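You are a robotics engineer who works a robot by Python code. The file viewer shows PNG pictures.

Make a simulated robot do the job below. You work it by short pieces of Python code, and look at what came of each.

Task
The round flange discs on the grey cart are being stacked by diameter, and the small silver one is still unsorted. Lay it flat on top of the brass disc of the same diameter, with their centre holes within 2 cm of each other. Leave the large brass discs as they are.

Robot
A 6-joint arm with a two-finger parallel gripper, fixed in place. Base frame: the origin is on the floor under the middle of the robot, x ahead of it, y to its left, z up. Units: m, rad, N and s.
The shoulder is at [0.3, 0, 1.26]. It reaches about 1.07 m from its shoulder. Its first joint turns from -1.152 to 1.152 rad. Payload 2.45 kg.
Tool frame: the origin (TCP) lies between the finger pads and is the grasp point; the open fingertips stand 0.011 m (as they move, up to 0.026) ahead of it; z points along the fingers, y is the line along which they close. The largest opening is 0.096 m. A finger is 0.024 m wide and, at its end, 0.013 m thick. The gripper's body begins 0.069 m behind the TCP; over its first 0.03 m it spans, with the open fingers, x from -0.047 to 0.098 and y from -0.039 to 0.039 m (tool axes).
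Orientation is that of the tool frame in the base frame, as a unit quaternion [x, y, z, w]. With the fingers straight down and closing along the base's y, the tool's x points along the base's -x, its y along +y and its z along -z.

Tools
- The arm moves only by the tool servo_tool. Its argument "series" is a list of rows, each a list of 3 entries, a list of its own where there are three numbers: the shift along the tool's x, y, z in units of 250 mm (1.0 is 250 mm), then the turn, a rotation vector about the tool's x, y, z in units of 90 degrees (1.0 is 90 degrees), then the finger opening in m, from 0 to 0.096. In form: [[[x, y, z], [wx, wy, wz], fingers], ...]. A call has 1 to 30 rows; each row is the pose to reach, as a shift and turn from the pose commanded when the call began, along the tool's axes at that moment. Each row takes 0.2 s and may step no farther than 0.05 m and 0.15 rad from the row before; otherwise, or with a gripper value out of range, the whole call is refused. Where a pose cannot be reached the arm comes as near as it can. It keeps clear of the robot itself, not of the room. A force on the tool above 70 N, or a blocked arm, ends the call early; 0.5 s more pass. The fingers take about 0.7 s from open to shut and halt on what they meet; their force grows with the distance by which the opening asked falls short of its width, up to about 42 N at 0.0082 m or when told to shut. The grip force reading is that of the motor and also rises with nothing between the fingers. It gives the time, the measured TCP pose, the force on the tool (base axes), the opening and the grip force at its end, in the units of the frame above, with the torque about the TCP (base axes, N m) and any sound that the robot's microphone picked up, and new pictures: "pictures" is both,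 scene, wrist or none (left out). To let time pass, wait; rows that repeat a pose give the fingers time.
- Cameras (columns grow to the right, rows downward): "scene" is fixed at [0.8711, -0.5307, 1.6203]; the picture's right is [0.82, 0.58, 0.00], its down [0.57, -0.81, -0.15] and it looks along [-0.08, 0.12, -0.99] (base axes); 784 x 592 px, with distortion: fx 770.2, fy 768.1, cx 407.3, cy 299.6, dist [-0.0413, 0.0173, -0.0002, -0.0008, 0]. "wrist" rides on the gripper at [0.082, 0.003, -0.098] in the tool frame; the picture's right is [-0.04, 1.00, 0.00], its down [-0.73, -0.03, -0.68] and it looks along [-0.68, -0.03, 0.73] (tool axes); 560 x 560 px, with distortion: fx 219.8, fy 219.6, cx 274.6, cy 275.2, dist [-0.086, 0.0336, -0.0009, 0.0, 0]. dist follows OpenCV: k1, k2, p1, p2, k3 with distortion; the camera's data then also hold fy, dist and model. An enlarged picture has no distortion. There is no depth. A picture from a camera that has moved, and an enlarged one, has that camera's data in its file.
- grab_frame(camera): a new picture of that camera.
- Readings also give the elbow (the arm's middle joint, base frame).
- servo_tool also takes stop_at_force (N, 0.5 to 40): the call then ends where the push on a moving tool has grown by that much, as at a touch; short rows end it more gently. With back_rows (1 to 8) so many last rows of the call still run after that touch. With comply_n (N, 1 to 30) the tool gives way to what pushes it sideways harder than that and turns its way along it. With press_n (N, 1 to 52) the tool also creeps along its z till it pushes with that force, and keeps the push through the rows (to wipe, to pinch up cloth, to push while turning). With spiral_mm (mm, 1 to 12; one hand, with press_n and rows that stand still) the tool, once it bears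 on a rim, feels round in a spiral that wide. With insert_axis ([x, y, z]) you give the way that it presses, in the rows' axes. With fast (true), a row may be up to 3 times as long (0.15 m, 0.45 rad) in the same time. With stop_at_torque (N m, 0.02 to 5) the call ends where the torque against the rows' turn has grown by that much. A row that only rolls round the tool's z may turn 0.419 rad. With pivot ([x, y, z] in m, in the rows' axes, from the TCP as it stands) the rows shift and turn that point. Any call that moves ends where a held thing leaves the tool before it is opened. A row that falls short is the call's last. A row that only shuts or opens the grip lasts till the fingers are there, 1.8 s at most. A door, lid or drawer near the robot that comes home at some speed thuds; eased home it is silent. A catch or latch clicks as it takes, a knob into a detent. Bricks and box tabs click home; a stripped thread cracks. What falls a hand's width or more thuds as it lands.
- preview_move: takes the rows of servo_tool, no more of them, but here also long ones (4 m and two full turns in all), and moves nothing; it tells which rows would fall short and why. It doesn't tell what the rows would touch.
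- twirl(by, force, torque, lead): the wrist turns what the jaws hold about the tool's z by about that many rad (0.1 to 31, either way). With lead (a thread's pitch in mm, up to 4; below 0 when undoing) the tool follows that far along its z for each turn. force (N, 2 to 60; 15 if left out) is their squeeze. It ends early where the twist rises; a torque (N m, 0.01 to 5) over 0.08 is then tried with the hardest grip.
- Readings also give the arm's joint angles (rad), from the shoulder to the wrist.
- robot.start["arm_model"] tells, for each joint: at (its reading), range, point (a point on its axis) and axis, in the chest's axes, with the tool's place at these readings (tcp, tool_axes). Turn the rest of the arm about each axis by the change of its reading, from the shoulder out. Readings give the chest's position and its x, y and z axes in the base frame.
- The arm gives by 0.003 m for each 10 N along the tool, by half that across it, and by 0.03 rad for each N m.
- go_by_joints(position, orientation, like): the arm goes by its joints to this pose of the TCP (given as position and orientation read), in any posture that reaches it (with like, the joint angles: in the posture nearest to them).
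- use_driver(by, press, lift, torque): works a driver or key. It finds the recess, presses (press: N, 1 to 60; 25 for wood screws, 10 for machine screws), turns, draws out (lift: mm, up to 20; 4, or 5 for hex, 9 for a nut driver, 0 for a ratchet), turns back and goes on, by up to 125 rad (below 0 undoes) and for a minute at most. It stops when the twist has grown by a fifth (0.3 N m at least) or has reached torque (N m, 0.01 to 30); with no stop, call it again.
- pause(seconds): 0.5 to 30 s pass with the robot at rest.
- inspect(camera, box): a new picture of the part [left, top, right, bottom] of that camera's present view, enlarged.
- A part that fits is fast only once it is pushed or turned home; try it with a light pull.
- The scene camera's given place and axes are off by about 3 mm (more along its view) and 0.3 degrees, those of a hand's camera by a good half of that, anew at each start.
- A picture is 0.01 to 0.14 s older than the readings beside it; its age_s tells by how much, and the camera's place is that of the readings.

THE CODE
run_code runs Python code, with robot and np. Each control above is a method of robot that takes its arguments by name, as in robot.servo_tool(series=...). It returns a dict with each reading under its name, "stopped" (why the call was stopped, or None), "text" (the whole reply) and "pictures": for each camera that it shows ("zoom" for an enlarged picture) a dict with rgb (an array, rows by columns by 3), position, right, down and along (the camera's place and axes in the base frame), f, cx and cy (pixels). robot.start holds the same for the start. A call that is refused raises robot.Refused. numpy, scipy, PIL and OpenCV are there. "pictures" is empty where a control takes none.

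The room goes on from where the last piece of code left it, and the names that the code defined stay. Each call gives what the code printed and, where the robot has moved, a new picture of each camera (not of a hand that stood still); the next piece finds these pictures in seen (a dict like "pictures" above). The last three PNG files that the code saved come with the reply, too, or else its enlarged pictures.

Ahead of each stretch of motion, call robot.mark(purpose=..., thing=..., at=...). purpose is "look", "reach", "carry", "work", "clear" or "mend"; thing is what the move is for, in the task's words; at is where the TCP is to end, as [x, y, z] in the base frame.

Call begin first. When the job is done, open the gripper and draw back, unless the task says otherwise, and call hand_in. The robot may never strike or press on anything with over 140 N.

Request:
begin()

```text
The code runs in /workdir/runs/start0.
clock: 0.0
position: [0.9353, -0.3464, 0.8843]
orientation: [0.0, 1.0, 0.001, -0.002]
force: [-0.1, -0.1, -0.3]
moment: [0.0, -0.03, 0.0]
opening: 0.096
grip_force: 0.1
joint angles: [0.501, 0.796, 0.0, 1.211, 0.0, -2.007, -0.501]
elbow: [0.6023, -0.1689, 0.9785]
chest position: [0.3025, -0.0011, 1.2594]
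chest axes: [[1.0, 0.0, -0.002], [0.0, 1.0, 0.0005], [0.002, -0.0005, 1.0]]
at 0 s; pictures: scene, wrist
```

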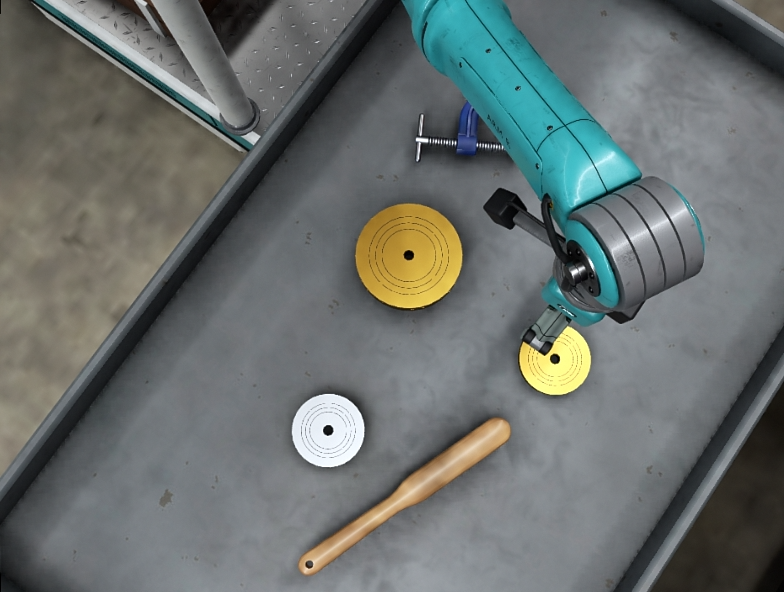

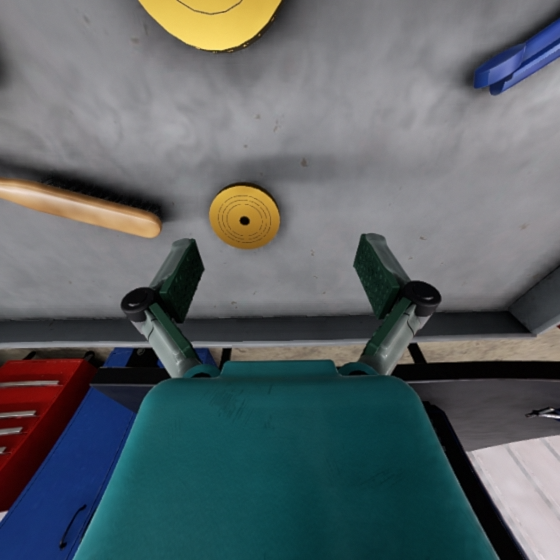

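```python
import numpy as np
from PIL import Image
s=robot.start
print({k:v for k,v in s.items() if k not in('pictures',)})
for k,p in s['pictures'].items():
    print(k,{a:b for a,b in p.items() if a!='rgb'})
z1=robot.inspect(camera='scene',box=[268,380,388,480])
z2=robot.inspect(camera='scene',box=[495,310,615,410])
z3=robot.inspect(camera='wrist',box=[190,165,300,275])
for z in (z1,z2,z3):
    p=z['pictures']['zoom'];print(p['rgb'].shape,{a:b for a,b in p.items() if a!='rgb'})
```

```text
{'stopped': None, 'text': 'clock: 0.0\nposition: [0.9353, -0.3464, 0.8843]\norientation: [0.0, 1.0, 0.001, -0.002]\nforce: [-0.1, -0.1, -0.3]\nmoment: [0.0, -0.03, 0.0]\nopening: 0.096\ngrip_force: 0.1\njoint angles: [0.501, 0.796, 0.0, 1.211, 0.0, -2.007, -0.501]\nelbow: [0.6023, -0.1689, 0.9785]\nchest position: [0.3025, -0.0011, 1.2594]\nchest axes: [[1.0, 0.0, -0.002], [0.0, 1.0, 0.0005], [0.002, -0.0005, 1.0]]', 'clock': 0.0, 'position': [0.9353, -0.3464, 0.8843], 'orientation': [0.0, 1.0, 0.001, -0.002], 'force': [-0.1, -0.1, -0.3], 'moment': [0.0, -0.03, 0.0], 'opening': 0.096, 'grip_force': 0.1, 'joint angles': [0.501, 0.796, 0.0, 1.211, 0.0, -2.007, -0.501], 'elbow': [0.6023, -0.1689, 0.9785], 'chest position': [0.3025, -0.0011, 1.2594], 'chest axes': [[1.0, 0.0, -0.002], [0.0, 1.0, 0.0005], [0.002, -0.0005, 1.0]], 'arm_model': {'at': [0.50126, 0.79587, 0.0, 1.21143, 0.00052, -2.00626, -0.50091], 'range': [[-1.11701, 1.11701], [-1.46608, 2.16421], [0.0, 0.0], [0.03491, 2.56563], [-2.86234, 2.86234], [-2.00713, 2.00713], [-3.00197, 3.00197]], 'point': [[-0.0027, 0.0007, 0.101], [-0.0025, 0.0006, 0.001], [0.0814, -0.0453, -0.0923], [0.3022, -0.1661, -0.2805], [0.4178, -0.2295, -0.2641], [0.6309, -0.3463, -0.1501], [0.6312, -0.3464, -0.2201]], 'axis': [[0.002, -0.0005, -1.0],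 [-0.4805, -0.877, -0.0005], [0.0, 0.0, 0.0], [-0.4805, -0.877, -0.0005], [0.794, -0.4352, 0.4245], [-0.4803, -0.8771, -0.001], [0.003, -0.0005, -1.0]], 'slides': [False, False, False, False, False, False, False], 'tcp': [0.6316, -0.3464, -0.3717], 'tool_axes': [[-1.0, 0.0001, -0.003], [0.0001, 1.0, -0.0005], [0.003, -0.0005, -1.0]]}}
scene {'position': array([ 0.8711, -0.5307,  1.6203]), 'right': array([0.8175, 0.576 , 0.    ]), 'down': array([ 0.5699, -0.8088, -0.1455]), 'along': array([-0.0838,  0.1189, -0.9894]), 'f': 770.2, 'cx': 407.3, 'cy': 299.6, 'fy': 768.1, 'dist': array([-0.0413,  0.0173, -0.0002, -0.0008,  0.    ]), 'model': 'radial', 'age_s': 0.014}
wrist {'position': array([ 0.8536, -0.3441,  0.9824]), 'right': array([0.0377, 0.9993, 0.001 ]), 'down': array([ 0.7342, -0.0283,  0.6783]), 'along': array([ 0.6779, -0.0248, -0.7347]), 'f': 219.8, 'cx': 274.6, 'cy': 275.2, 'fy': 219.6, 'dist': array([-0.086 ,  0.0336, -0.0009,  0.    ,  0.    ]), 'model': 'radial', 'age_s': 0.018}
(591, 784, 3) {'position': array([ 0.8711, -0.5307,  1.6203]), 'right': array([0.8175, 0.576 , 0.    ]), 'down': array([ 0.5699, -0.8088, -0.1455]), 'along': array([-0.0838,  0.1189, -0.9894]), 'f': 4514.0, 'cx': 857.7, 'cy': -472.9, 'age_s': 0.014}
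(591, 784, 3) {'position': array([ 0.8711, -0.5307,  1.6203]), 'right': array([0.8175, 0.576 , 0.    ]), 'down': array([ 0.5699, -0.8088, -0.1455]), 'along': array([-0.0838,  0.1189, -0.9894]), 'f': 4517.8, 'cx': -477.6, 'cy': -61.1, 'age_s': 0.014}
(560, 560, 3) {'position': array([ 0.8536, -0.3441,  0.9824]), 'right': array([0.0377, 0.9993, 0.001 ]), 'down': array([ 0.7342, -0.0283,  0.6783]), 'along': array([ 0.6779, -0.0248, -0.7347]), 'f': 1085.5, 'cx': 431.1, 'cy': 560.8, 'age_s': 0.018}
at 0 s; pictures: 002_zoom.png, 003_zoom.png, 004_zoom.png
```

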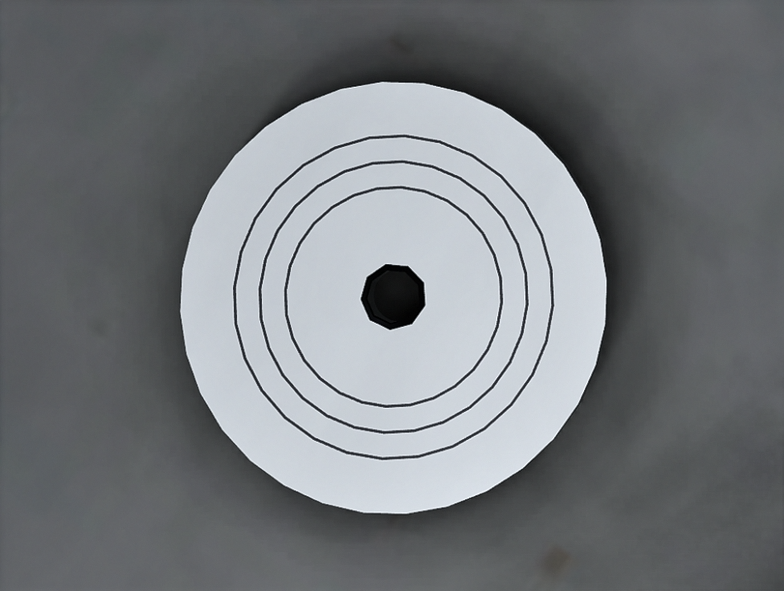

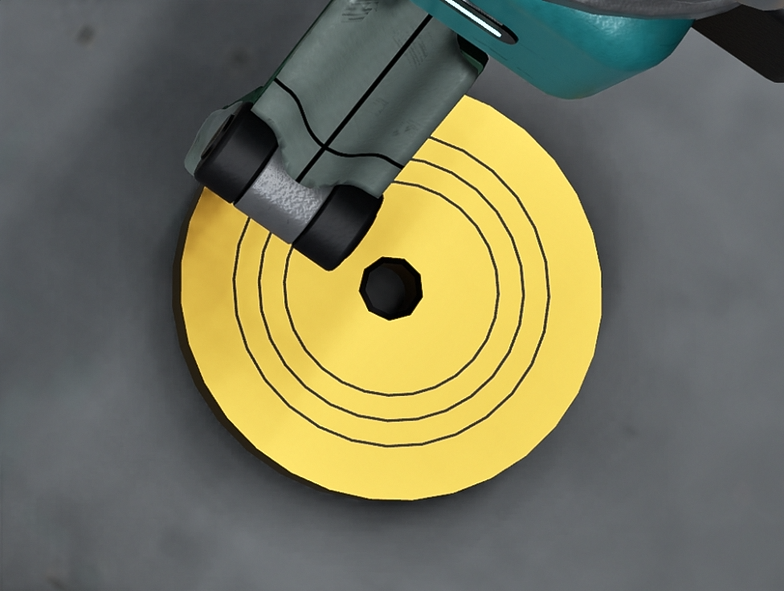

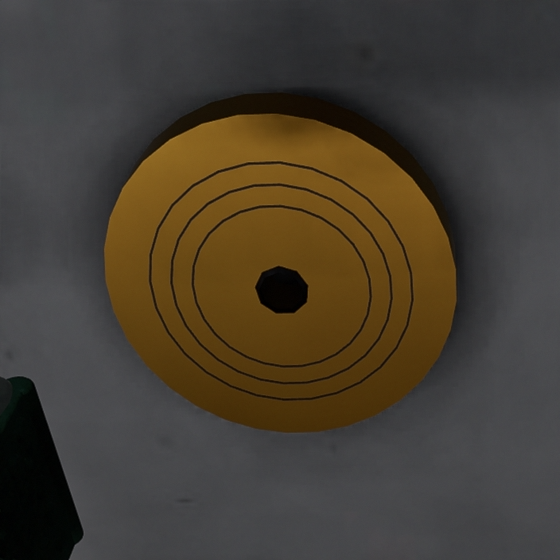

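```python
import cv2
Z1,Z2,Z3=[z['pictures']['zoom'] for z in (z1,z2,z3)]
def ray(p,u,v):
    if 'dist' in p:
        K=np.array([[p['f'],0,p['cx']],[0,p['fy'],p['cy']],[0,0,1]])
        x,y=cv2.undistortPoints(np.array([[[u,v]]],float),K,np.array(p['dist']))[0,0]
    else:
        x=(u-p['cx'])/p['f'];y=(v-p['cy'])/p['f']
    d=np.array(p['along'])+x*np.array(p['right'])+y*np.array(p['down'])
    return np.array(p['position']),d/np.linalg.norm(d)
def tri(rs):
    A=np.zeros((3,3));b=np.zeros(3)
    for o,d in rs:
        M=np.eye(3)-np.outer(d,d);A+=M;b+=M@o
    X=np.linalg.solve(A,b)
    return X,[np.linalg.norm(np.cross(X-o,d)) for o,d in rs]
def onz(p,u,v,z):
    o,d=ray(p,u,v);return o+d*(z-o[2])/d[2]
B,e=tri([ray(Z2,391,288.5),ray(Z3,282,290)]);print(B,e)
def circ(P):
    A=np.c_[2*P[:,:2],np.ones(len(P))];s=np.linalg.lstsq(A,(P[:,:2]**2).sum(1),rcond=None)[0]
    r=np.sqrt(s[2]+s[0]**2+s[1]**2);return s[:2],r,np.std(np.linalg.norm(P[:,:2]-s[:2],axis=1))
for z in (B[2]-.01,B[2],B[2]+.01):
    print(z)
    print(' silver',circ(np.array([onz(Z1,u,v,z) for u,v in [(181,310),(385,82),(606,285),(400,514),(235,155),(565,167),(553,441),(222,428)]])),onz(Z1,393.5,296.5,z))
    print(' brass sc',circ(np.array([onz(Z2,u,v,z) for u,v in [(181,290),(602,290),(400,500),(555,425),(565,176),(240,430)]])))
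    print(' brass wr',circ(np.array([onz(Z3,u,v,z) for u,v in [(105,255),(456,285),(270,113),(290,432),(150,128+20),(418,380)]][:4])))
for n,b in (('a',[335,190,485,320]),):
    z4=robot.inspect(camera='scene',box=b)
z5=robot.inspect(camera='wrist',box=[130,0,290,100])
im=Z3['rgb'].astype(float);im=255*(im/255)**0.5;Image.fromarray(im.astype('uint8')).resize((1120,1120),Image.LANCZOS).save('g.png')
```

```text
[ 0.97403113 -0.38457827  0.75675324] [np.float64(0.0024478374276336408), np.float64(0.0024478374276337613)]
0.7467532439528881
 silver (array([ 0.81022221, -0.59802221]), np.float64(0.040685992889515965), np.float64(0.0001083993163318233)) [ 0.81017904 -0.59804738  0.74675324]
 brass sc (array([ 0.97363295, -0.38471224]), np.float64(0.0406050556087228), np.float64(8.508283092656274e-05))
 brass wr (array([ 0.9811977 , -0.38443226]), np.float64(0.04179999718934163), np.float64(8.791294941664823e-05))
0.7567532439528881
 silver (array([ 0.81091911, -0.59725154]), np.float64(0.04022023656213389), np.float64(0.00010715840603613979)) [ 0.81087644 -0.59727641  0.75675324]
 brass sc (array([ 0.9724592 , -0.38638345]), np.float64(0.040140225817685164), np.float64(8.410883805966186e-05))
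 brass wr (array([ 0.97578291, -0.38272071]), np.float64(0.04002615578833187), np.float64(8.418224032935299e-05))
0.7667532439528881
 silver (array([ 0.81161601, -0.59648086]), np.float64(0.039754480234745426), np.float64(0.0001059174957405019)) [ 0.81157384 -0.59650545  0.76675324]
 brass sc (array([ 0.97128544, -0.38805465]), np.float64(0.039675396026629166), np.float64(8.313484519278759e-05))
 brass wr (array([ 0.97036813, -0.38100915]), np.float64(0.038252314387285956), np.float64(8.045153124207101e-05))
at 0 s; pictures: g.png
```

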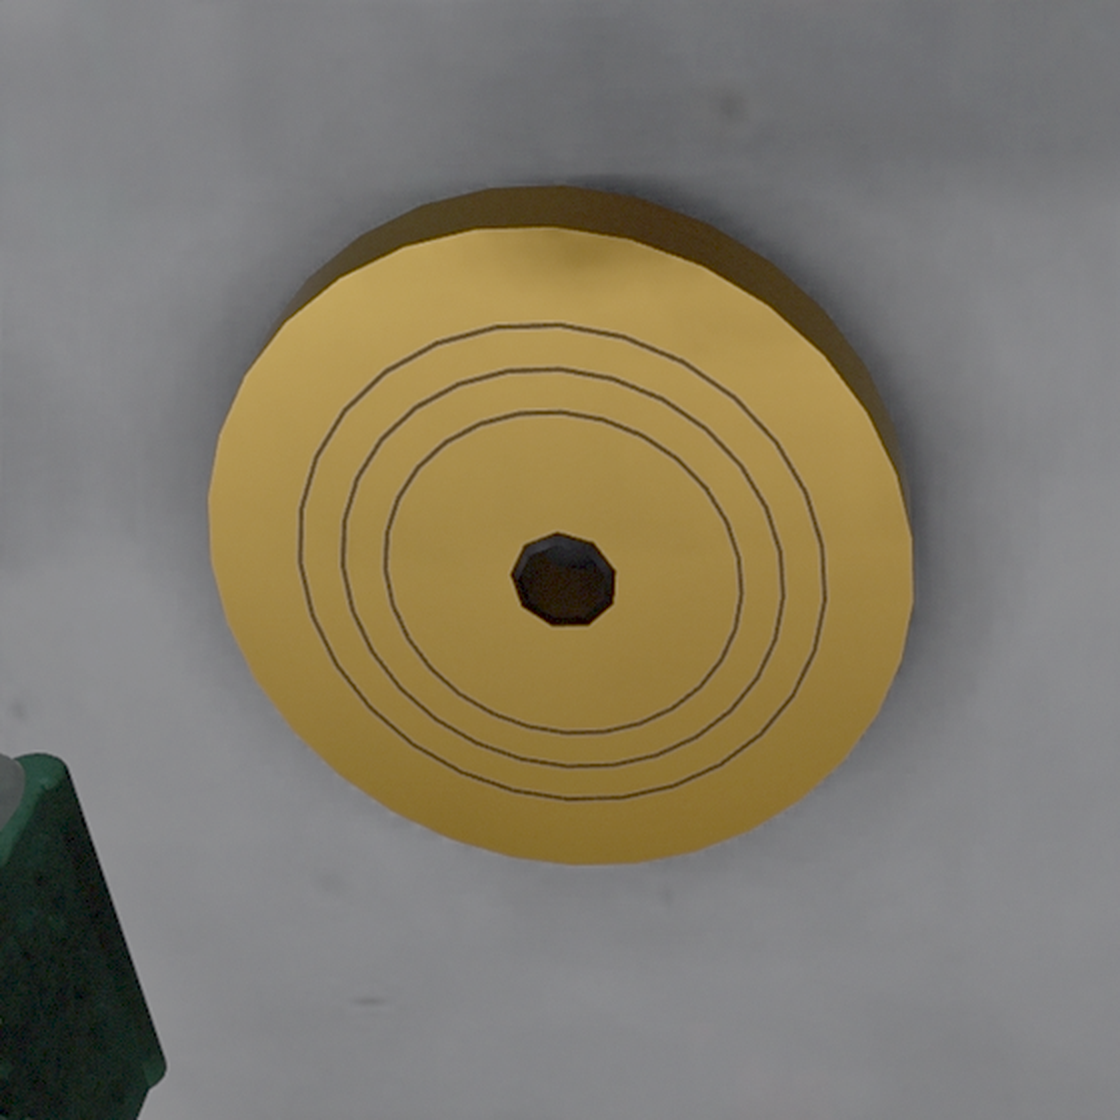

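```python
from scipy.spatial.transform import Rotation as R
zt=0.7565
c,r,_=circ(np.array([onz(Z3,u,v,zt) for u,v in [(105,255),(456,285),(270,113),(290,432)]]))
for t in (.008,.010,.012,.014,.016):
    print(t,[round(np.linalg.norm(onz(Z3,u/2,v/2,zt-t)[:2]-c)-r,4) for u,v in [(560,185),(490,188),(710,225),(350,243)]])
cur=robot.start
def pose(s): return np.array(s['position']),R.from_quat(s['orientation'])
Rdown=R.from_quat([0,1,0,0])
def row(p0,R0,p,Rt,g):
    return [list(map(float,R0.inv().apply(np.array(p)-p0)/.25)),list(map(float,(R0.inv()*Rt).as_rotvec()/(np.pi/2))),float(g)]
p0,R0=pose(cur)
for yaw in (0,-20,-35,-50,30):
    Rt=R.from_euler('z',yaw,degrees=True)*Rdown
    print(yaw,robot.preview_move(series=[row(p0,R0,[.812,-.596,.83],Rt,.096),row(p0,R0,[.812,-.596,.76],Rt,.096),row(p0,R0,[.812,-.596,.83],Rt,.096),row(p0,R0,[.975,-.384,.83],Rt,.096),row(p0,R0,[.975,-.384,.77],Rt,.096)])['text'])
S=robot.start['pictures']['scene']
for n,(u,v) in dict(brush1=(505,425),brush2=(402,492),brush3=(305,568),big=(409,255)).items(): print(n,onz(S,u,v,.77))
```

```text
0.008 [np.float64(0.0014), np.float64(0.0013), np.float64(0.0014), np.float64(0.0008)]
0.01 [np.float64(0.0007), np.float64(0.0007), np.float64(0.0007), np.float64(0.0004)]
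0.012 [np.float64(-0.0), np.float64(0.0), np.float64(-0.0001), np.float64(-0.0)]
0.014 [np.float64(-0.0007), np.float64(-0.0006), np.float64(-0.0008), np.float64(-0.0004)]
0.016 [np.float64(-0.0014), np.float64(-0.0013), np.float64(-0.0015), np.float64(-0.0008)]
0 every row is in reach
-20 every row is in reach
-35 every row is in reach
-50 every row is in reach
30 every row is in reach
brush1 [ 0.96624327 -0.48050201  0.77      ]
brush2 [ 0.91563764 -0.60378654  0.77      ]
brush3 [ 0.87711607 -0.72857387  0.77      ]
big [ 0.77134014 -0.38581979  0.77      ]
at 0 s; pictures: scene, wrist
```

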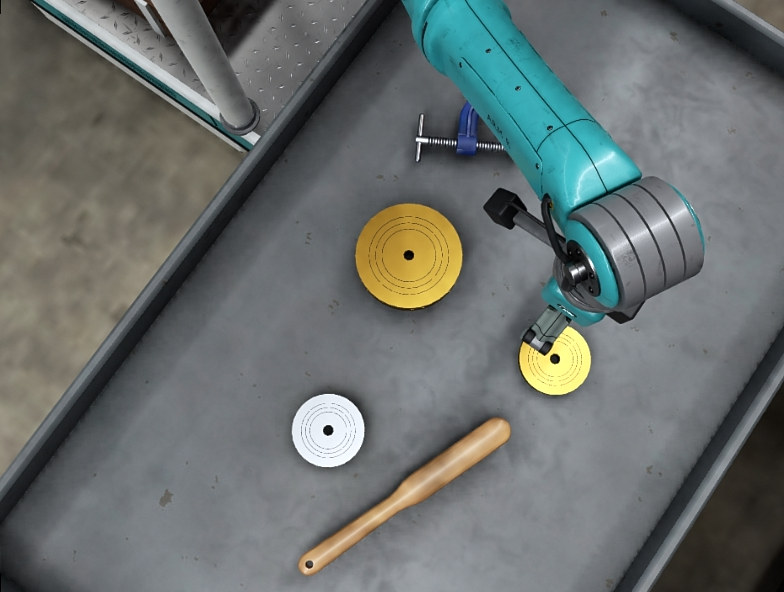

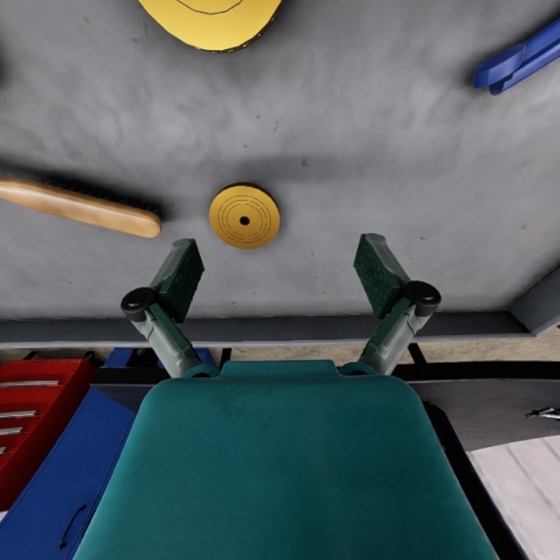

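```python
cmd_p,cmd_R=pose(robot.start)
def mj(t): return t*t*(3-2*t)
def go(pts,g,**kw):
    global cmd_p,cmd_R,cur
    gs=g if hasattr(g,'__len__') else [g]*len(pts)
    rows=[row(cmd_p,cmd_R,p,Rdown,gg) for p,gg in zip(pts,gs)]
    pv=robot.preview_move(series=rows)['text']
    if 'every row is in reach' not in pv:
        print(pv);return None
    cur=robot.servo_tool(series=rows,**kw)
    if cur['stopped']: cmd_p,cmd_R=pose(cur)
    else: cmd_p,cmd_R=np.array(pts[-1],float),Rdown
    print(cur['text']);return cur
def line(a,b,n): 
    a=np.array(a,float);b=np.array(b,float);return [a+(b-a)*mj((i+1)/n) for i in range(n)]
robot.mark(purpose='reach',thing='small silver disc',at=[0.812,-0.596,0.764])
go(line(cmd_p,[.812,-.596,.812],11),.096)
w=robot.inspect(camera='wrist',box=[180,100,380,300]);W=w['pictures']['zoom'];print({a:b for a,b in W.items() if a!='rgb'})
```

```text
clock: 3.4
position: [0.8124, -0.598, 0.8134]
orientation: [-0.001, 1.0, -0.001, 0.001]
force: [0.7, -0.5, 0.6]
moment: [-0.02, -0.02, 0.0]
opening: 0.096
grip_force: 0.0
joint angles: [0.862, 0.956, 0.0, 0.719, 0.0, -1.67, -0.862]
elbow: [0.5526, -0.2932, 1.0357]
joints allow a turn about the tool's z of: [3.84, -2.094]
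chest position: [0.3025, -0.0009, 1.2579]
chest axes: [[1.0, 0.0, -0.0019], [0.0, 1.0, 0.0009], [0.0019, -0.0009, 1.0]]
{'position': array([ 0.7308, -0.5931,  0.9109]), 'right': array([ 0.04  ,  0.9992, -0.0053]), 'down': array([ 0.7328, -0.0258,  0.6799]), 'along': array([ 0.6792, -0.031 , -0.7333]), 'f': 584.9, 'cx': 264.6, 'cy': 491.5, 'age_s': 0.034}
at 3 s; pictures: scene, wrist, 015_zoom.png
```

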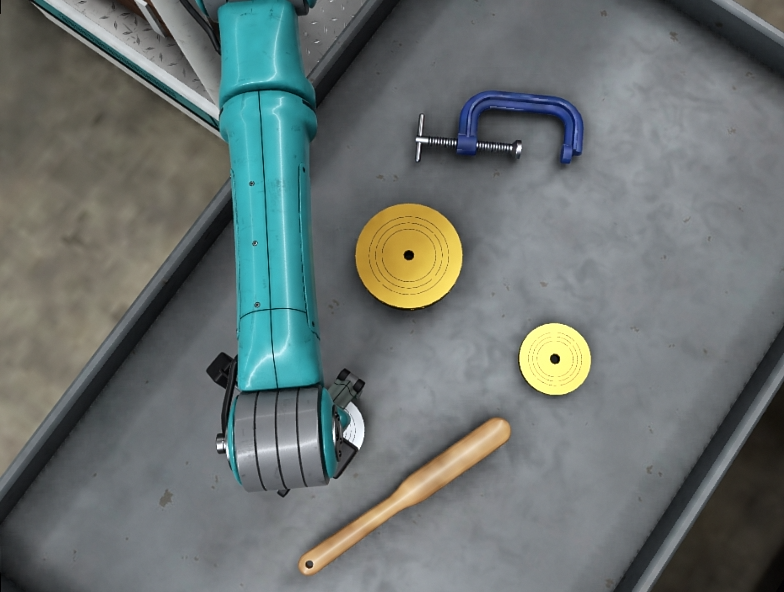

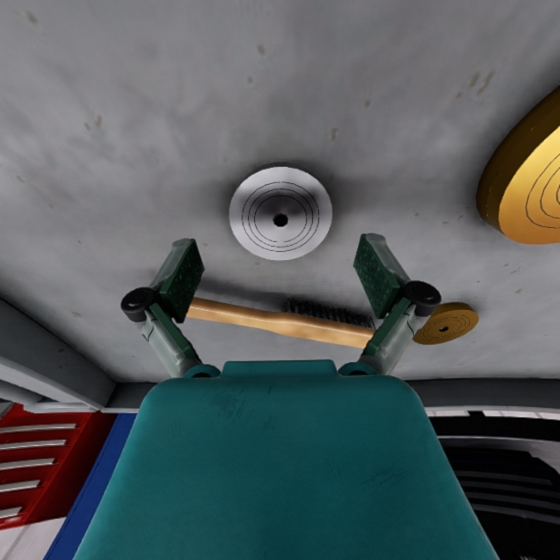

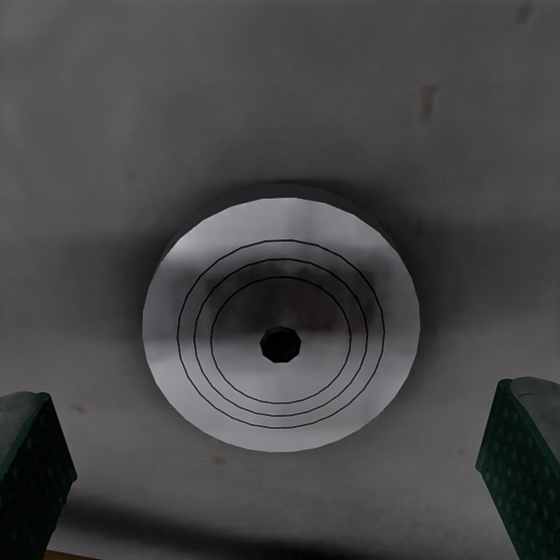

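```python
print(tri([ray(Z1,393.5,296.5),ray(W,281,344.5)]))
pts=[(142.5,328),(420,325),(285,197.5),(280,452),(178,238),(384,235),(385,409),(177,408)]
for z in (.752,.755,.7565,.758,.761):
    c,r,sd=circ(np.array([onz(W,u,v,z) for u,v in pts]));print(z,c,r,sd,onz(W,281,344.5,z),[round(np.linalg.norm(onz(W,283,183,z-t)[:2]-c)-r,4) for t in (.01,.012,.014)])
w2=robot.inspect(camera='wrist',box=[400,280,490,370]);W2=w2['pictures']['zoom']
w3=robot.inspect(camera='wrist',box=[220,150,340,270]);W3=w3['pictures']['zoom']
# finger tip corners in tool frame
p,Rr=pose(cur)
for u,v in [(48,393),(77,478),(499,380),(476,468)]:
    print(onz(W,u,v,p[2]-.011)-p)
```

```text
(array([ 0.81119295, -0.59458238,  0.76499712]), [np.float64(0.002069888292476379), np.float64(0.002069888292476536)])
0.752 [ 0.81793311 -0.59240521] 0.04129399261391335 0.0002836592128427608 [ 0.81797925 -0.59248488  0.752     ] [np.float64(0.0004), np.float64(-0.0001), np.float64(-0.0007)]
0.755 [ 0.81628805 -0.59241832] 0.04051437034932605 0.0002783037840288598 [ 0.81633332 -0.59249649  0.755     ] [np.float64(0.0003), np.float64(-0.0002), np.float64(-0.0007)]
0.7565 [ 0.81546553 -0.59242488] 0.040124559217042124 0.00027562606962192585 [ 0.81551036 -0.5925023   0.7565    ] [np.float64(0.0003), np.float64(-0.0002), np.float64(-0.0008)]
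0.758 [ 0.814643   -0.59243144] 0.0397347480847526 0.0002729483552149602 [ 0.8146874  -0.59250811  0.758     ] [np.float64(0.0003), np.float64(-0.0003), np.float64(-0.0008)]
0.761 [ 0.81299794 -0.59244456] 0.0389551258201625 0.00026759292640107796 [ 0.81304147 -0.59251972  0.761     ] [np.float64(0.0002), np.float64(-0.0003), np.float64(-0.0008)]
[-0.01220551 -0.04598414 -0.011     ]
[ 0.01269512 -0.04604548 -0.011     ]
[-0.01191992  0.05185419 -0.011     ]
[ 0.01291049  0.05202282 -0.011     ]
at 3 s; pictures: 017_zoom.png, 018_zoom.png
```

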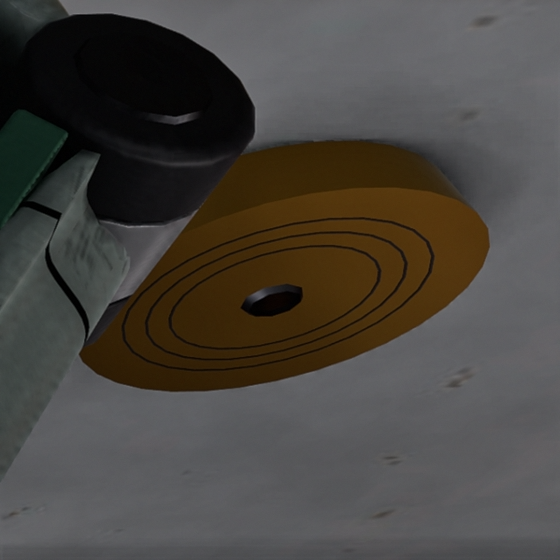

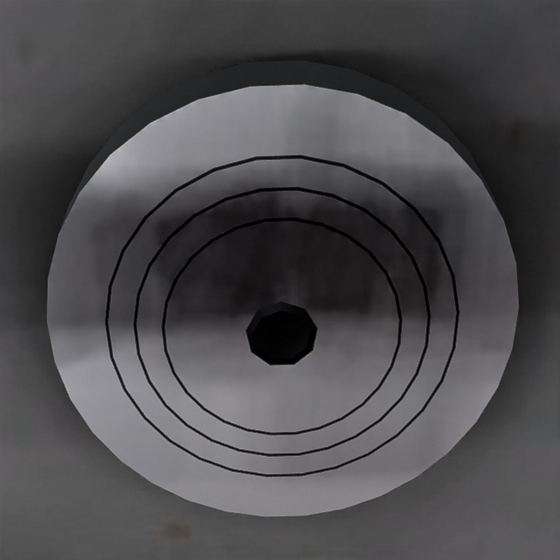

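```python
print(tri([ray(W2,272,300),ray(Z3,282,290)]), tri([ray(W2,272,300),ray(Z2,391,288.5)]))
from scipy.optimize import least_squares
def proj(p,X,dp,dr):
    Rm=R.from_rotvec(dr).as_matrix()@np.array([p['right'],p['down'],p['along']]).T
    q=Rm.T@(X-np.array(p['position'])-dp);return np.array([p['cx']+p['f']*q[0]/q[2],p['cy']+p['f']*q[1]/q[2]])
def onz2(p,u,v,z,dp,dr):
    o,d=ray(p,u,v);o=o+dp;d=R.from_rotvec(dr).apply(d);return o+d*(z-o[2])/d[2]
pT,_=pose(cur)
def res(x):
    Sx=np.r_[x[0:2],x[4]];Bx=np.r_[x[2:4],x[4]];r=x[5];ds,rs,dw,rw=x[6:9],x[9:12],x[12:15],x[15:18]
    o=[]
    for p,X,uv,a,b,sg in [(Z1,Sx,(393.5,296.5),ds,rs,1.5),(Z2,Bx,(391,288.5),ds,rs,1.5),(Z3,Bx,(282,290),dw,rw,3),(W,Sx,(281,344.5),dw,rw,2),(W2,Bx,(272,300),dw,rw,4)]:
        o+=list((proj(p,X,a,b)-uv)/sg)
    for p,X,P,a,b in [(Z1,Sx,[(181,310),(385,82),(606,285),(400,514),(235,155),(565,167),(553,441),(222,428)],ds,rs),(Z3,Bx,[(105,255),(456,285),(270,113),(290,432)],dw,rw),(W3,Sx,[(47,315),(519,300),(285,84),(290,517)],dw,rw)]:
        o.append((circ(np.array([onz2(p,u,v,X[2],a,b) for u,v in P]))[1]-r)/.00015)
    for (u,v),t in zip([(48,393),(77,478),(499,380),(476,468)],[(-.012,-.048),(.012,-.048),(-.012,.048),(.012,.048)]):
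        o+=list((proj(W,pT+np.r_[t,-.011],dw,rw)-(u,v))/4)
    o+=list(ds/[.003,.003,.005])+list(rs/.005)+list(dw/.002)+list(rw/.003)
    return np.array(o)
s=least_squares(res,np.r_[.815,-.596,.974,-.385,.7565,.04,np.zeros(12)],x_scale=.001)
print(s.x.round(4),np.sqrt(np.diag(np.linalg.inv(s.jac.T@s.jac))).round(4),s.fun.round(1))
```

```text
(array([ 0.97634504, -0.3831123 ,  0.75674132]), [np.float64(0.0005568358704849433), np.float64(0.0005568358704845972)]) (array([ 0.97218599, -0.3871345 ,  0.75982439]), [np.float64(0.00011070160244708352), np.float64(0.00011070160244708454)])
[ 8.159e-01 -5.956e-01  9.770e-01 -3.857e-01  7.555e-01  4.000e-02
  1.600e-03  5.000e-04 -4.600e-03  9.000e-04 -3.700e-03 -5.000e-04
  7.000e-04 -2.800e-03 -1.500e-03 -9.000e-04 -5.000e-04  1.300e-03] [0.0009 0.0007 0.0011 0.0008 0.0012 0.0002 0.0025 0.0025 0.0024 0.0029
 0.0029 0.003  0.0007 0.0006 0.0009 0.0025 0.0028 0.0024] [ 0.2 -0.1 -0.1  0.1 -0.   0.5 -0.3 -0.3  0.5 -0.2  0.  -0.2  0.1  0.3
  0.2  0.1 -0.3 -0.5  0.2 -0.5 -0.3  0.5  0.2 -0.9  0.2 -0.7 -0.1  0.4
 -1.4 -0.7 -0.3 -0.2  0.4]
at 3 s; pictures: none, as the robot has not moved
```

```python
cmd_p=np.array(cur['position']);cmd_R=Rdown
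G=[.8157,-.5957,.7625]
robot.mark(purpose='reach',thing='small silver disc',at=G)
pts=line(cmd_p,G,6)
go(pts+[G],[.096]*6+[.068])
w=robot.inspect(camera='wrist',box=[160,150,400,390]);W4=w['pictures']['zoom']
```

```text
clock: 5.8
position: [0.8159, -0.595, 0.7626]
orientation: [-0.001, 1.0, 0.0, 0.0]
force: [1.3, 1.3, 3.6]
moment: [0.02, -0.04, 0.01]
opening: 0.0798
grip_force: 42.0
joint angles: [0.855, 0.983, 0.0, 0.539, 0.0, -1.518, -0.855]
elbow: [0.5572, -0.2978, 1.0476]
joints allow a turn about the tool's z of: [3.84, -2.094]
chest position: [0.3025, -0.0007, 1.2579]
chest axes: [[1.0, 0.0, -0.0019], [0.0, 1.0, 0.0008], [0.0019, -0.0008, 1.0]]
at 6 s; pictures: scene, wrist, 021_zoom.png
```

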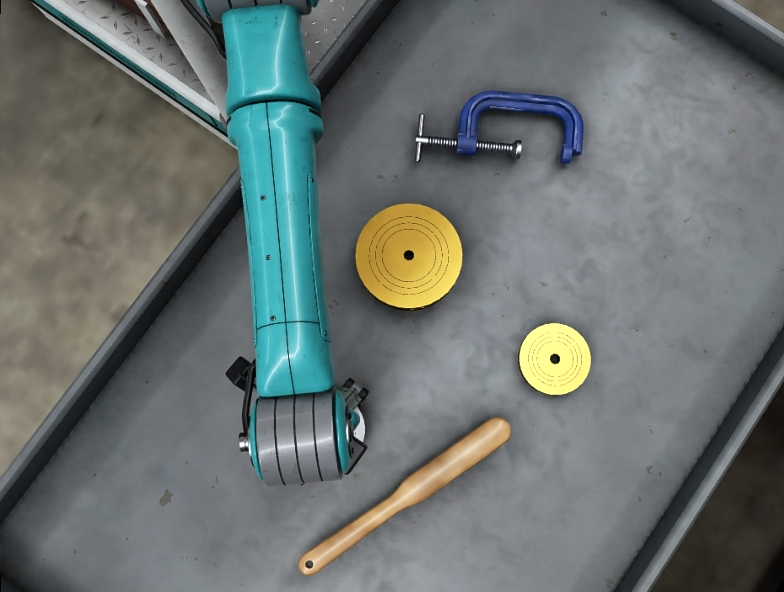

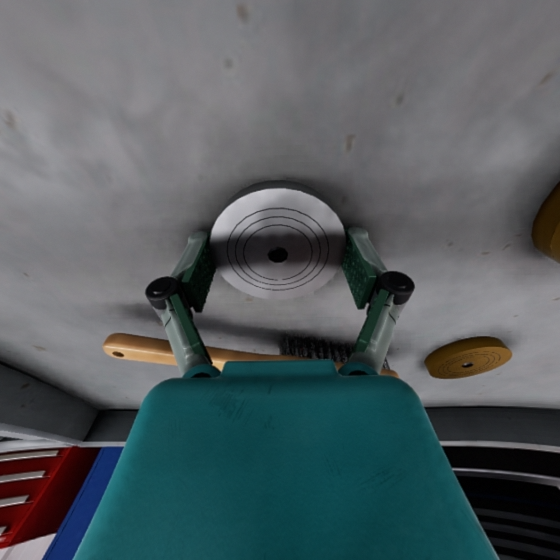

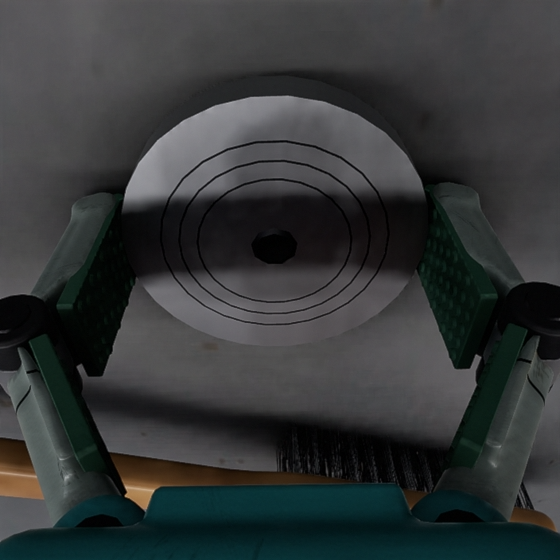

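```python
x=s.x;ds,rs,dw,rw=x[6:9],x[9:12],x[12:15],x[15:18]
print('brush',tri([ray(seen['scene'],309,565),ray(seen['wrist'],118,353)]))
off=onz2(W4,274,247,.7555,dw,rw)-np.array(cur['position']);print('in-hand',off)
bz=tri([ray(seen['scene'],309,565),ray(seen['wrist'],118,353)])[0][2]
assert bz<.795
a=cmd_p.copy();b=np.array([.977-off[0],-.3857-off[1],.790]);H=.845
# arc: up, over, down
def bez(P,t):
    P=[np.array(p,float) for p in P]
    while len(P)>1:P=[(1-t)*P[i]+t*P[i+1] for i in range(len(P)-1)]
    return P[0]
C=[a,[a[0],a[1],.83],[a[0],a[1],.865],[b[0],b[1],.865],[b[0],b[1],.835],b]
D=np.array([bez(C,t) for t in np.linspace(0,1,400)]);L=np.r_[0,np.cumsum(np.linalg.norm(np.diff(D,axis=0),axis=1))]
n=17
pts=[np.array([np.interp(mj((i+1)/n)*L[-1],L,D[:,k]) for k in range(3)]) for i in range(n)]
print(np.round(pts,3))
robot.mark(purpose='carry',thing='small silver disc',at=[float(b[0]),float(b[1]),.7745])
go(pts,.068)
w=robot.inspect(camera='wrist',box=[160,150,400,390]);W5=w['pictures']['zoom']
```

```text
brush (array([ 0.8802368 , -0.71765726,  0.78595263]), [np.float64(0.00277461173821455), np.float64(0.002774611738214357)])
in-hand [ 1.09644494e-03  7.26165844e-05 -7.10000000e-03]
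[[ 0.816 -0.596  0.766]
 [ 0.816 -0.596  0.776]
 [ 0.817 -0.594  0.791]
 [ 0.821 -0.588  0.809]
 [ 0.831 -0.575  0.825]
 [ 0.846 -0.556  0.837]
 [ 0.863 -0.534  0.844]
 [ 0.881 -0.51   0.848]
 [ 0.899 -0.486  0.849]
 [ 0.918 -0.462  0.849]
 [ 0.935 -0.44   0.846]
 [ 0.951 -0.419  0.84 ]
 [ 0.964 -0.402  0.831]
 [ 0.973 -0.39   0.818]
 [ 0.976 -0.386  0.803]
 [ 0.976 -0.386  0.793]
 [ 0.976 -0.386  0.79 ]]
clock: 10.1
position: [0.9736, -0.385, 0.7889]
orientation: [-0.001, 1.0, 0.0, 0.0]
force: [-0.6, -0.6, -1.4]
moment: [-0.01, 0.03, -0.01]
opening: 0.0798
grip_force: 41.8
joint angles: [0.518, 0.908, 0.0, 0.752, -0.002, -1.658, -0.518]
elbow: [0.6276, -0.1868, 1.0164]
joints allow a turn about the tool's z of: [3.491, -2.443]
chest position: [0.3027, -0.0004, 1.2578]
chest axes: [[1.0, 0.0, -0.0021], [0.0, 1.0, 0.0006], [0.0021, -0.0006, 1.0]]
at 10 s; pictures: scene, wrist, 025_zoom.png
```

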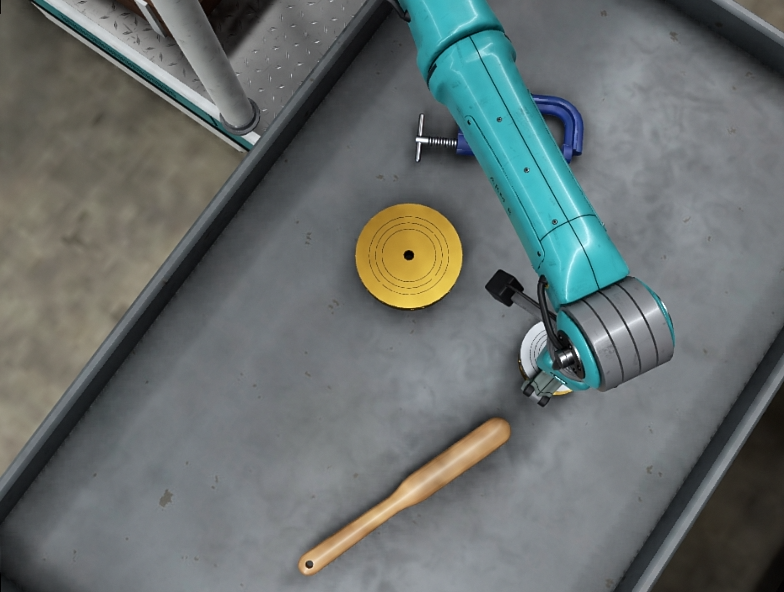

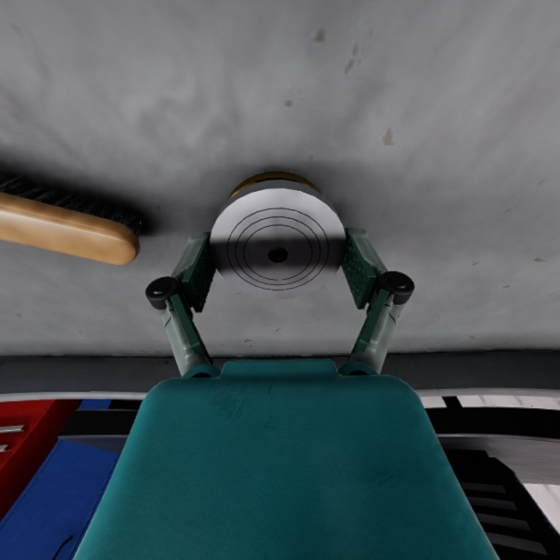

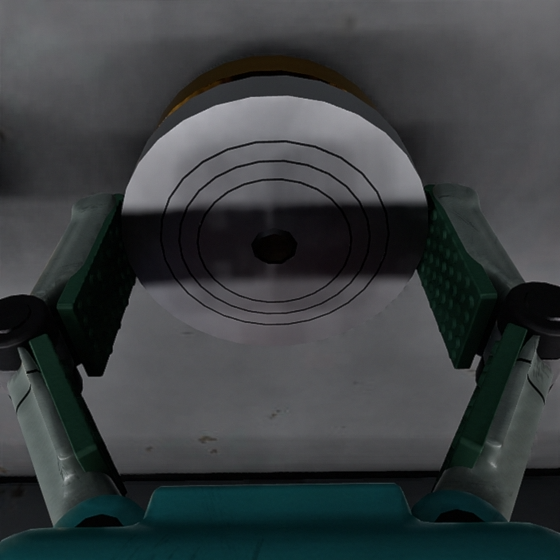

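```python
cmd_p=np.array(cur['position'])
robot.mark(purpose='carry',thing='small silver disc',at=[.9757,-.3857,.774])
pts=[[.975,-.3855,.7845],[.9757,-.3857,.780],[.9757,-.3857,.777],[.9757,-.3857,.775],[.9757,-.3857,.7735],[.9757,-.3857,.772]]
go(pts,.068,stop_at_force=4)
w=robot.inspect(camera='wrist',box=[160,150,400,390]);W6=w['pictures']['zoom']
```

```text
clock: 12.3
position: [0.9771, -0.3836, 0.7747]
orientation: [-0.001, 1.0, 0.0, 0.0]
force: [0.4, 0.0, 0.4]
moment: [0.02, -0.12, -0.03]
opening: 0.0798
grip_force: 41.7
joint angles: [0.517, 0.925, 0.0, 0.684, -0.002, -1.606, -0.517]
elbow: [0.63, -0.1869, 1.0267]
joints allow a turn about the tool's z of: [3.491, -2.443]
chest position: [0.3027, -0.0004, 1.2578]
chest axes: [[1.0, 0.0, -0.002], [0.0, 1.0, 0.0006], [0.002, -0.0006, 1.0]]
stopped in row 6: the force on the tool changed by as much as was asked; the commanded pose now lies on the row's line, as far along as the tool got
at 12 s; pictures: scene, wrist, 029_zoom.png
```

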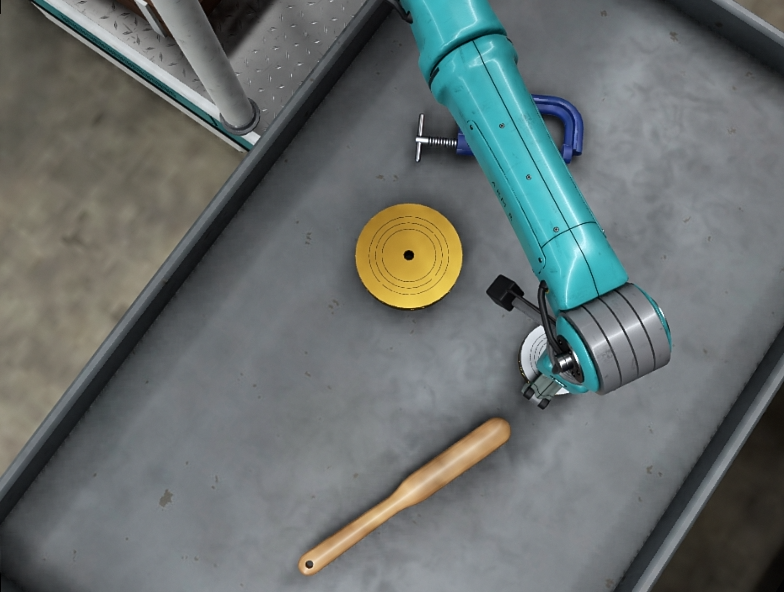

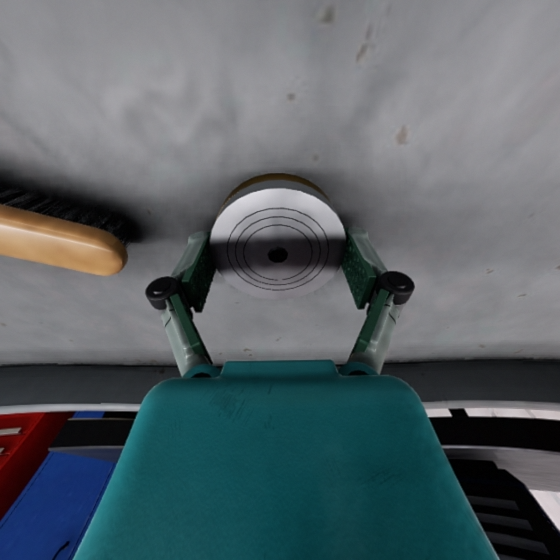

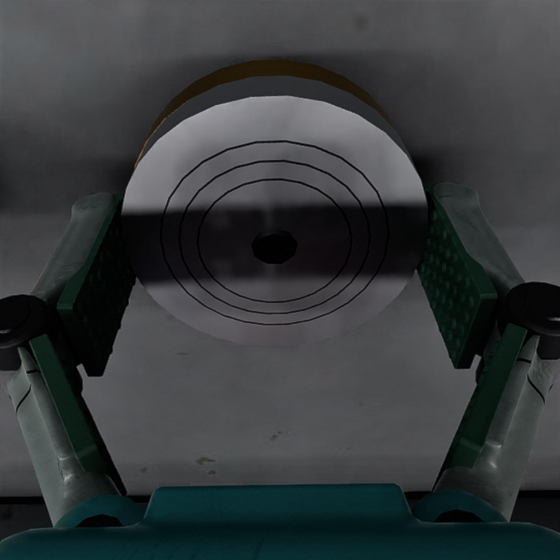

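```python
cmd_R=Rdown
a=cmd_p.copy();b=np.array([.935,-.345,.865])
robot.mark(purpose='clear',thing='small silver disc',at=list(map(float,b)))
C=[a,a+[0,0,.05],a+[0,0,.08],b]
pts=[a]+[bez(C,mj((i+1)/8)) for i in range(8)]
go(pts,.096)
f1=robot.inspect(camera='scene',box=[495,310,615,410])['pictures']['zoom']
f2=robot.inspect(camera='wrist',box=[175,160,315,300])['pictures']['zoom']
```

```text
clock: 15.2
position: [0.9345, -0.3457, 0.8633]
orientation: [-0.001, 1.0, 0.0, 0.0]
force: [0.0, 0.1, 0.1]
moment: [0.01, -0.01, 0.02]
opening: 0.0959
grip_force: 0.0
joint angles: [0.499, 0.773, 0.0, 1.201, -0.002, -1.972, -0.499]
elbow: [0.5996, -0.1609, 0.9721]
joints allow a turn about the tool's z of: [3.491, -2.443]
chest position: [0.3026, -0.0007, 1.2591]
chest axes: [[1.0, 0.0, -0.002], [0.0, 1.0, 0.0005], [0.002, -0.0005, 1.0]]
at 15 s; pictures: scene, wrist, 033_zoom.png, 034_zoom.png
```

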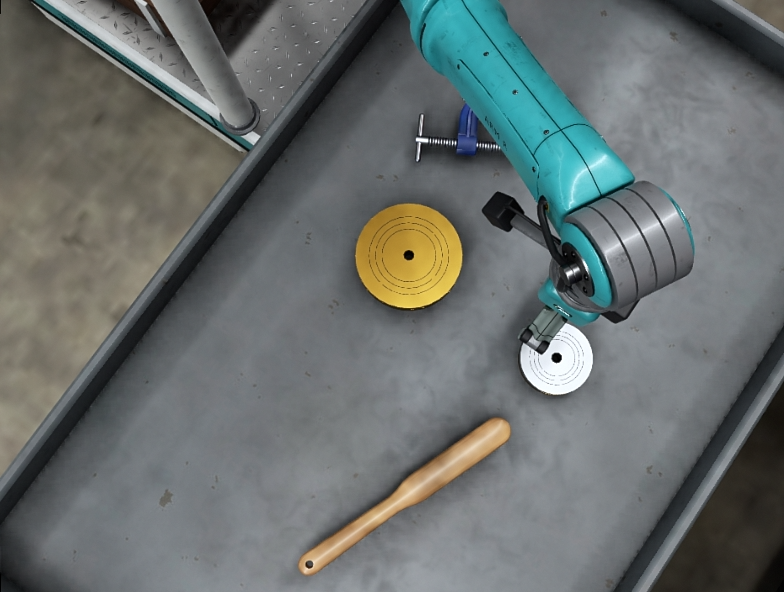

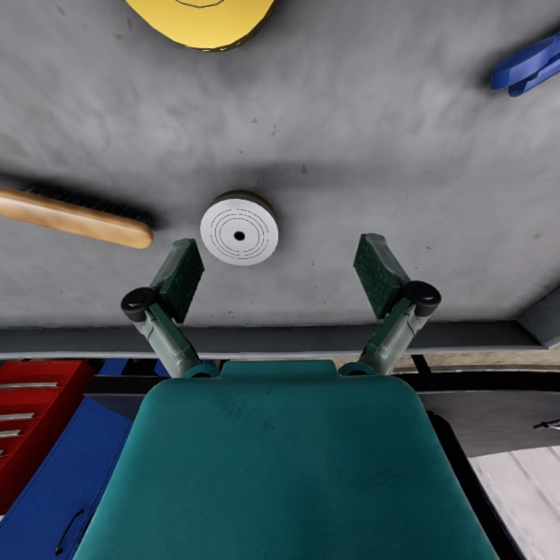

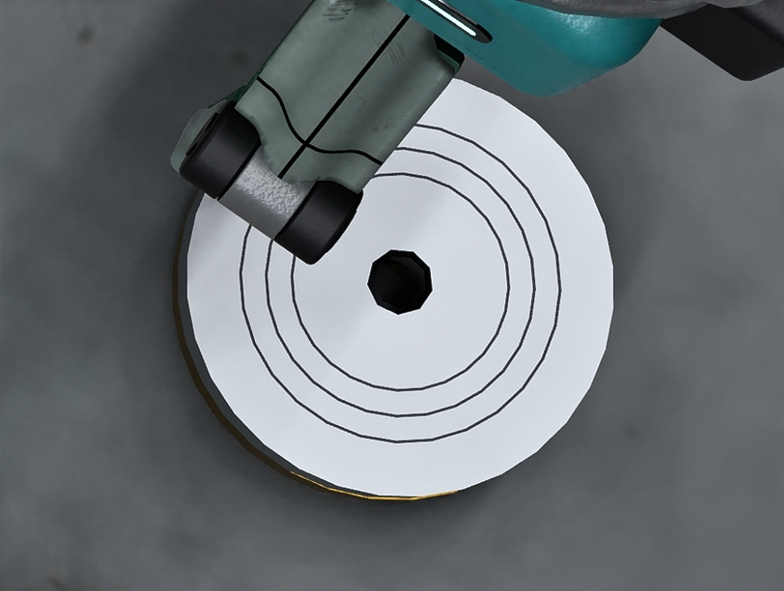

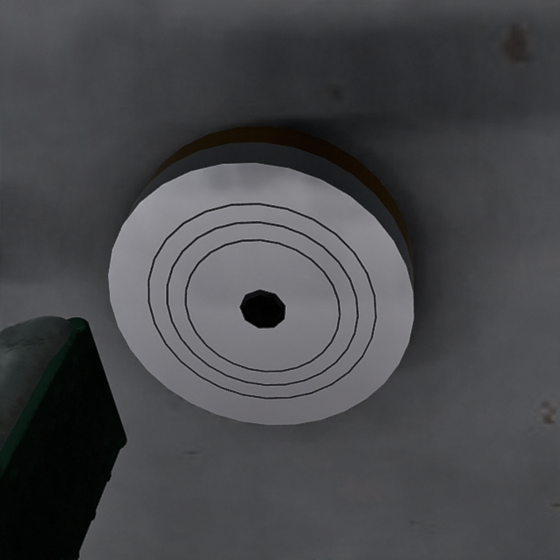

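```python
print(onz(f1,400,282,.7685)-onz(Z2,391,288.5,.7565), onz(f2,263,309,.7685)-onz(Z3,282,290,.7565))
```

```text
[-6.99373601e-04 -5.85952250e-06  1.20000000e-02] [-0.0001642  -0.00094862  0.012     ]
at 15 s; pictures: none, as the robot has not moved
```

Request:
hand_in()

```text
Handed in.
```

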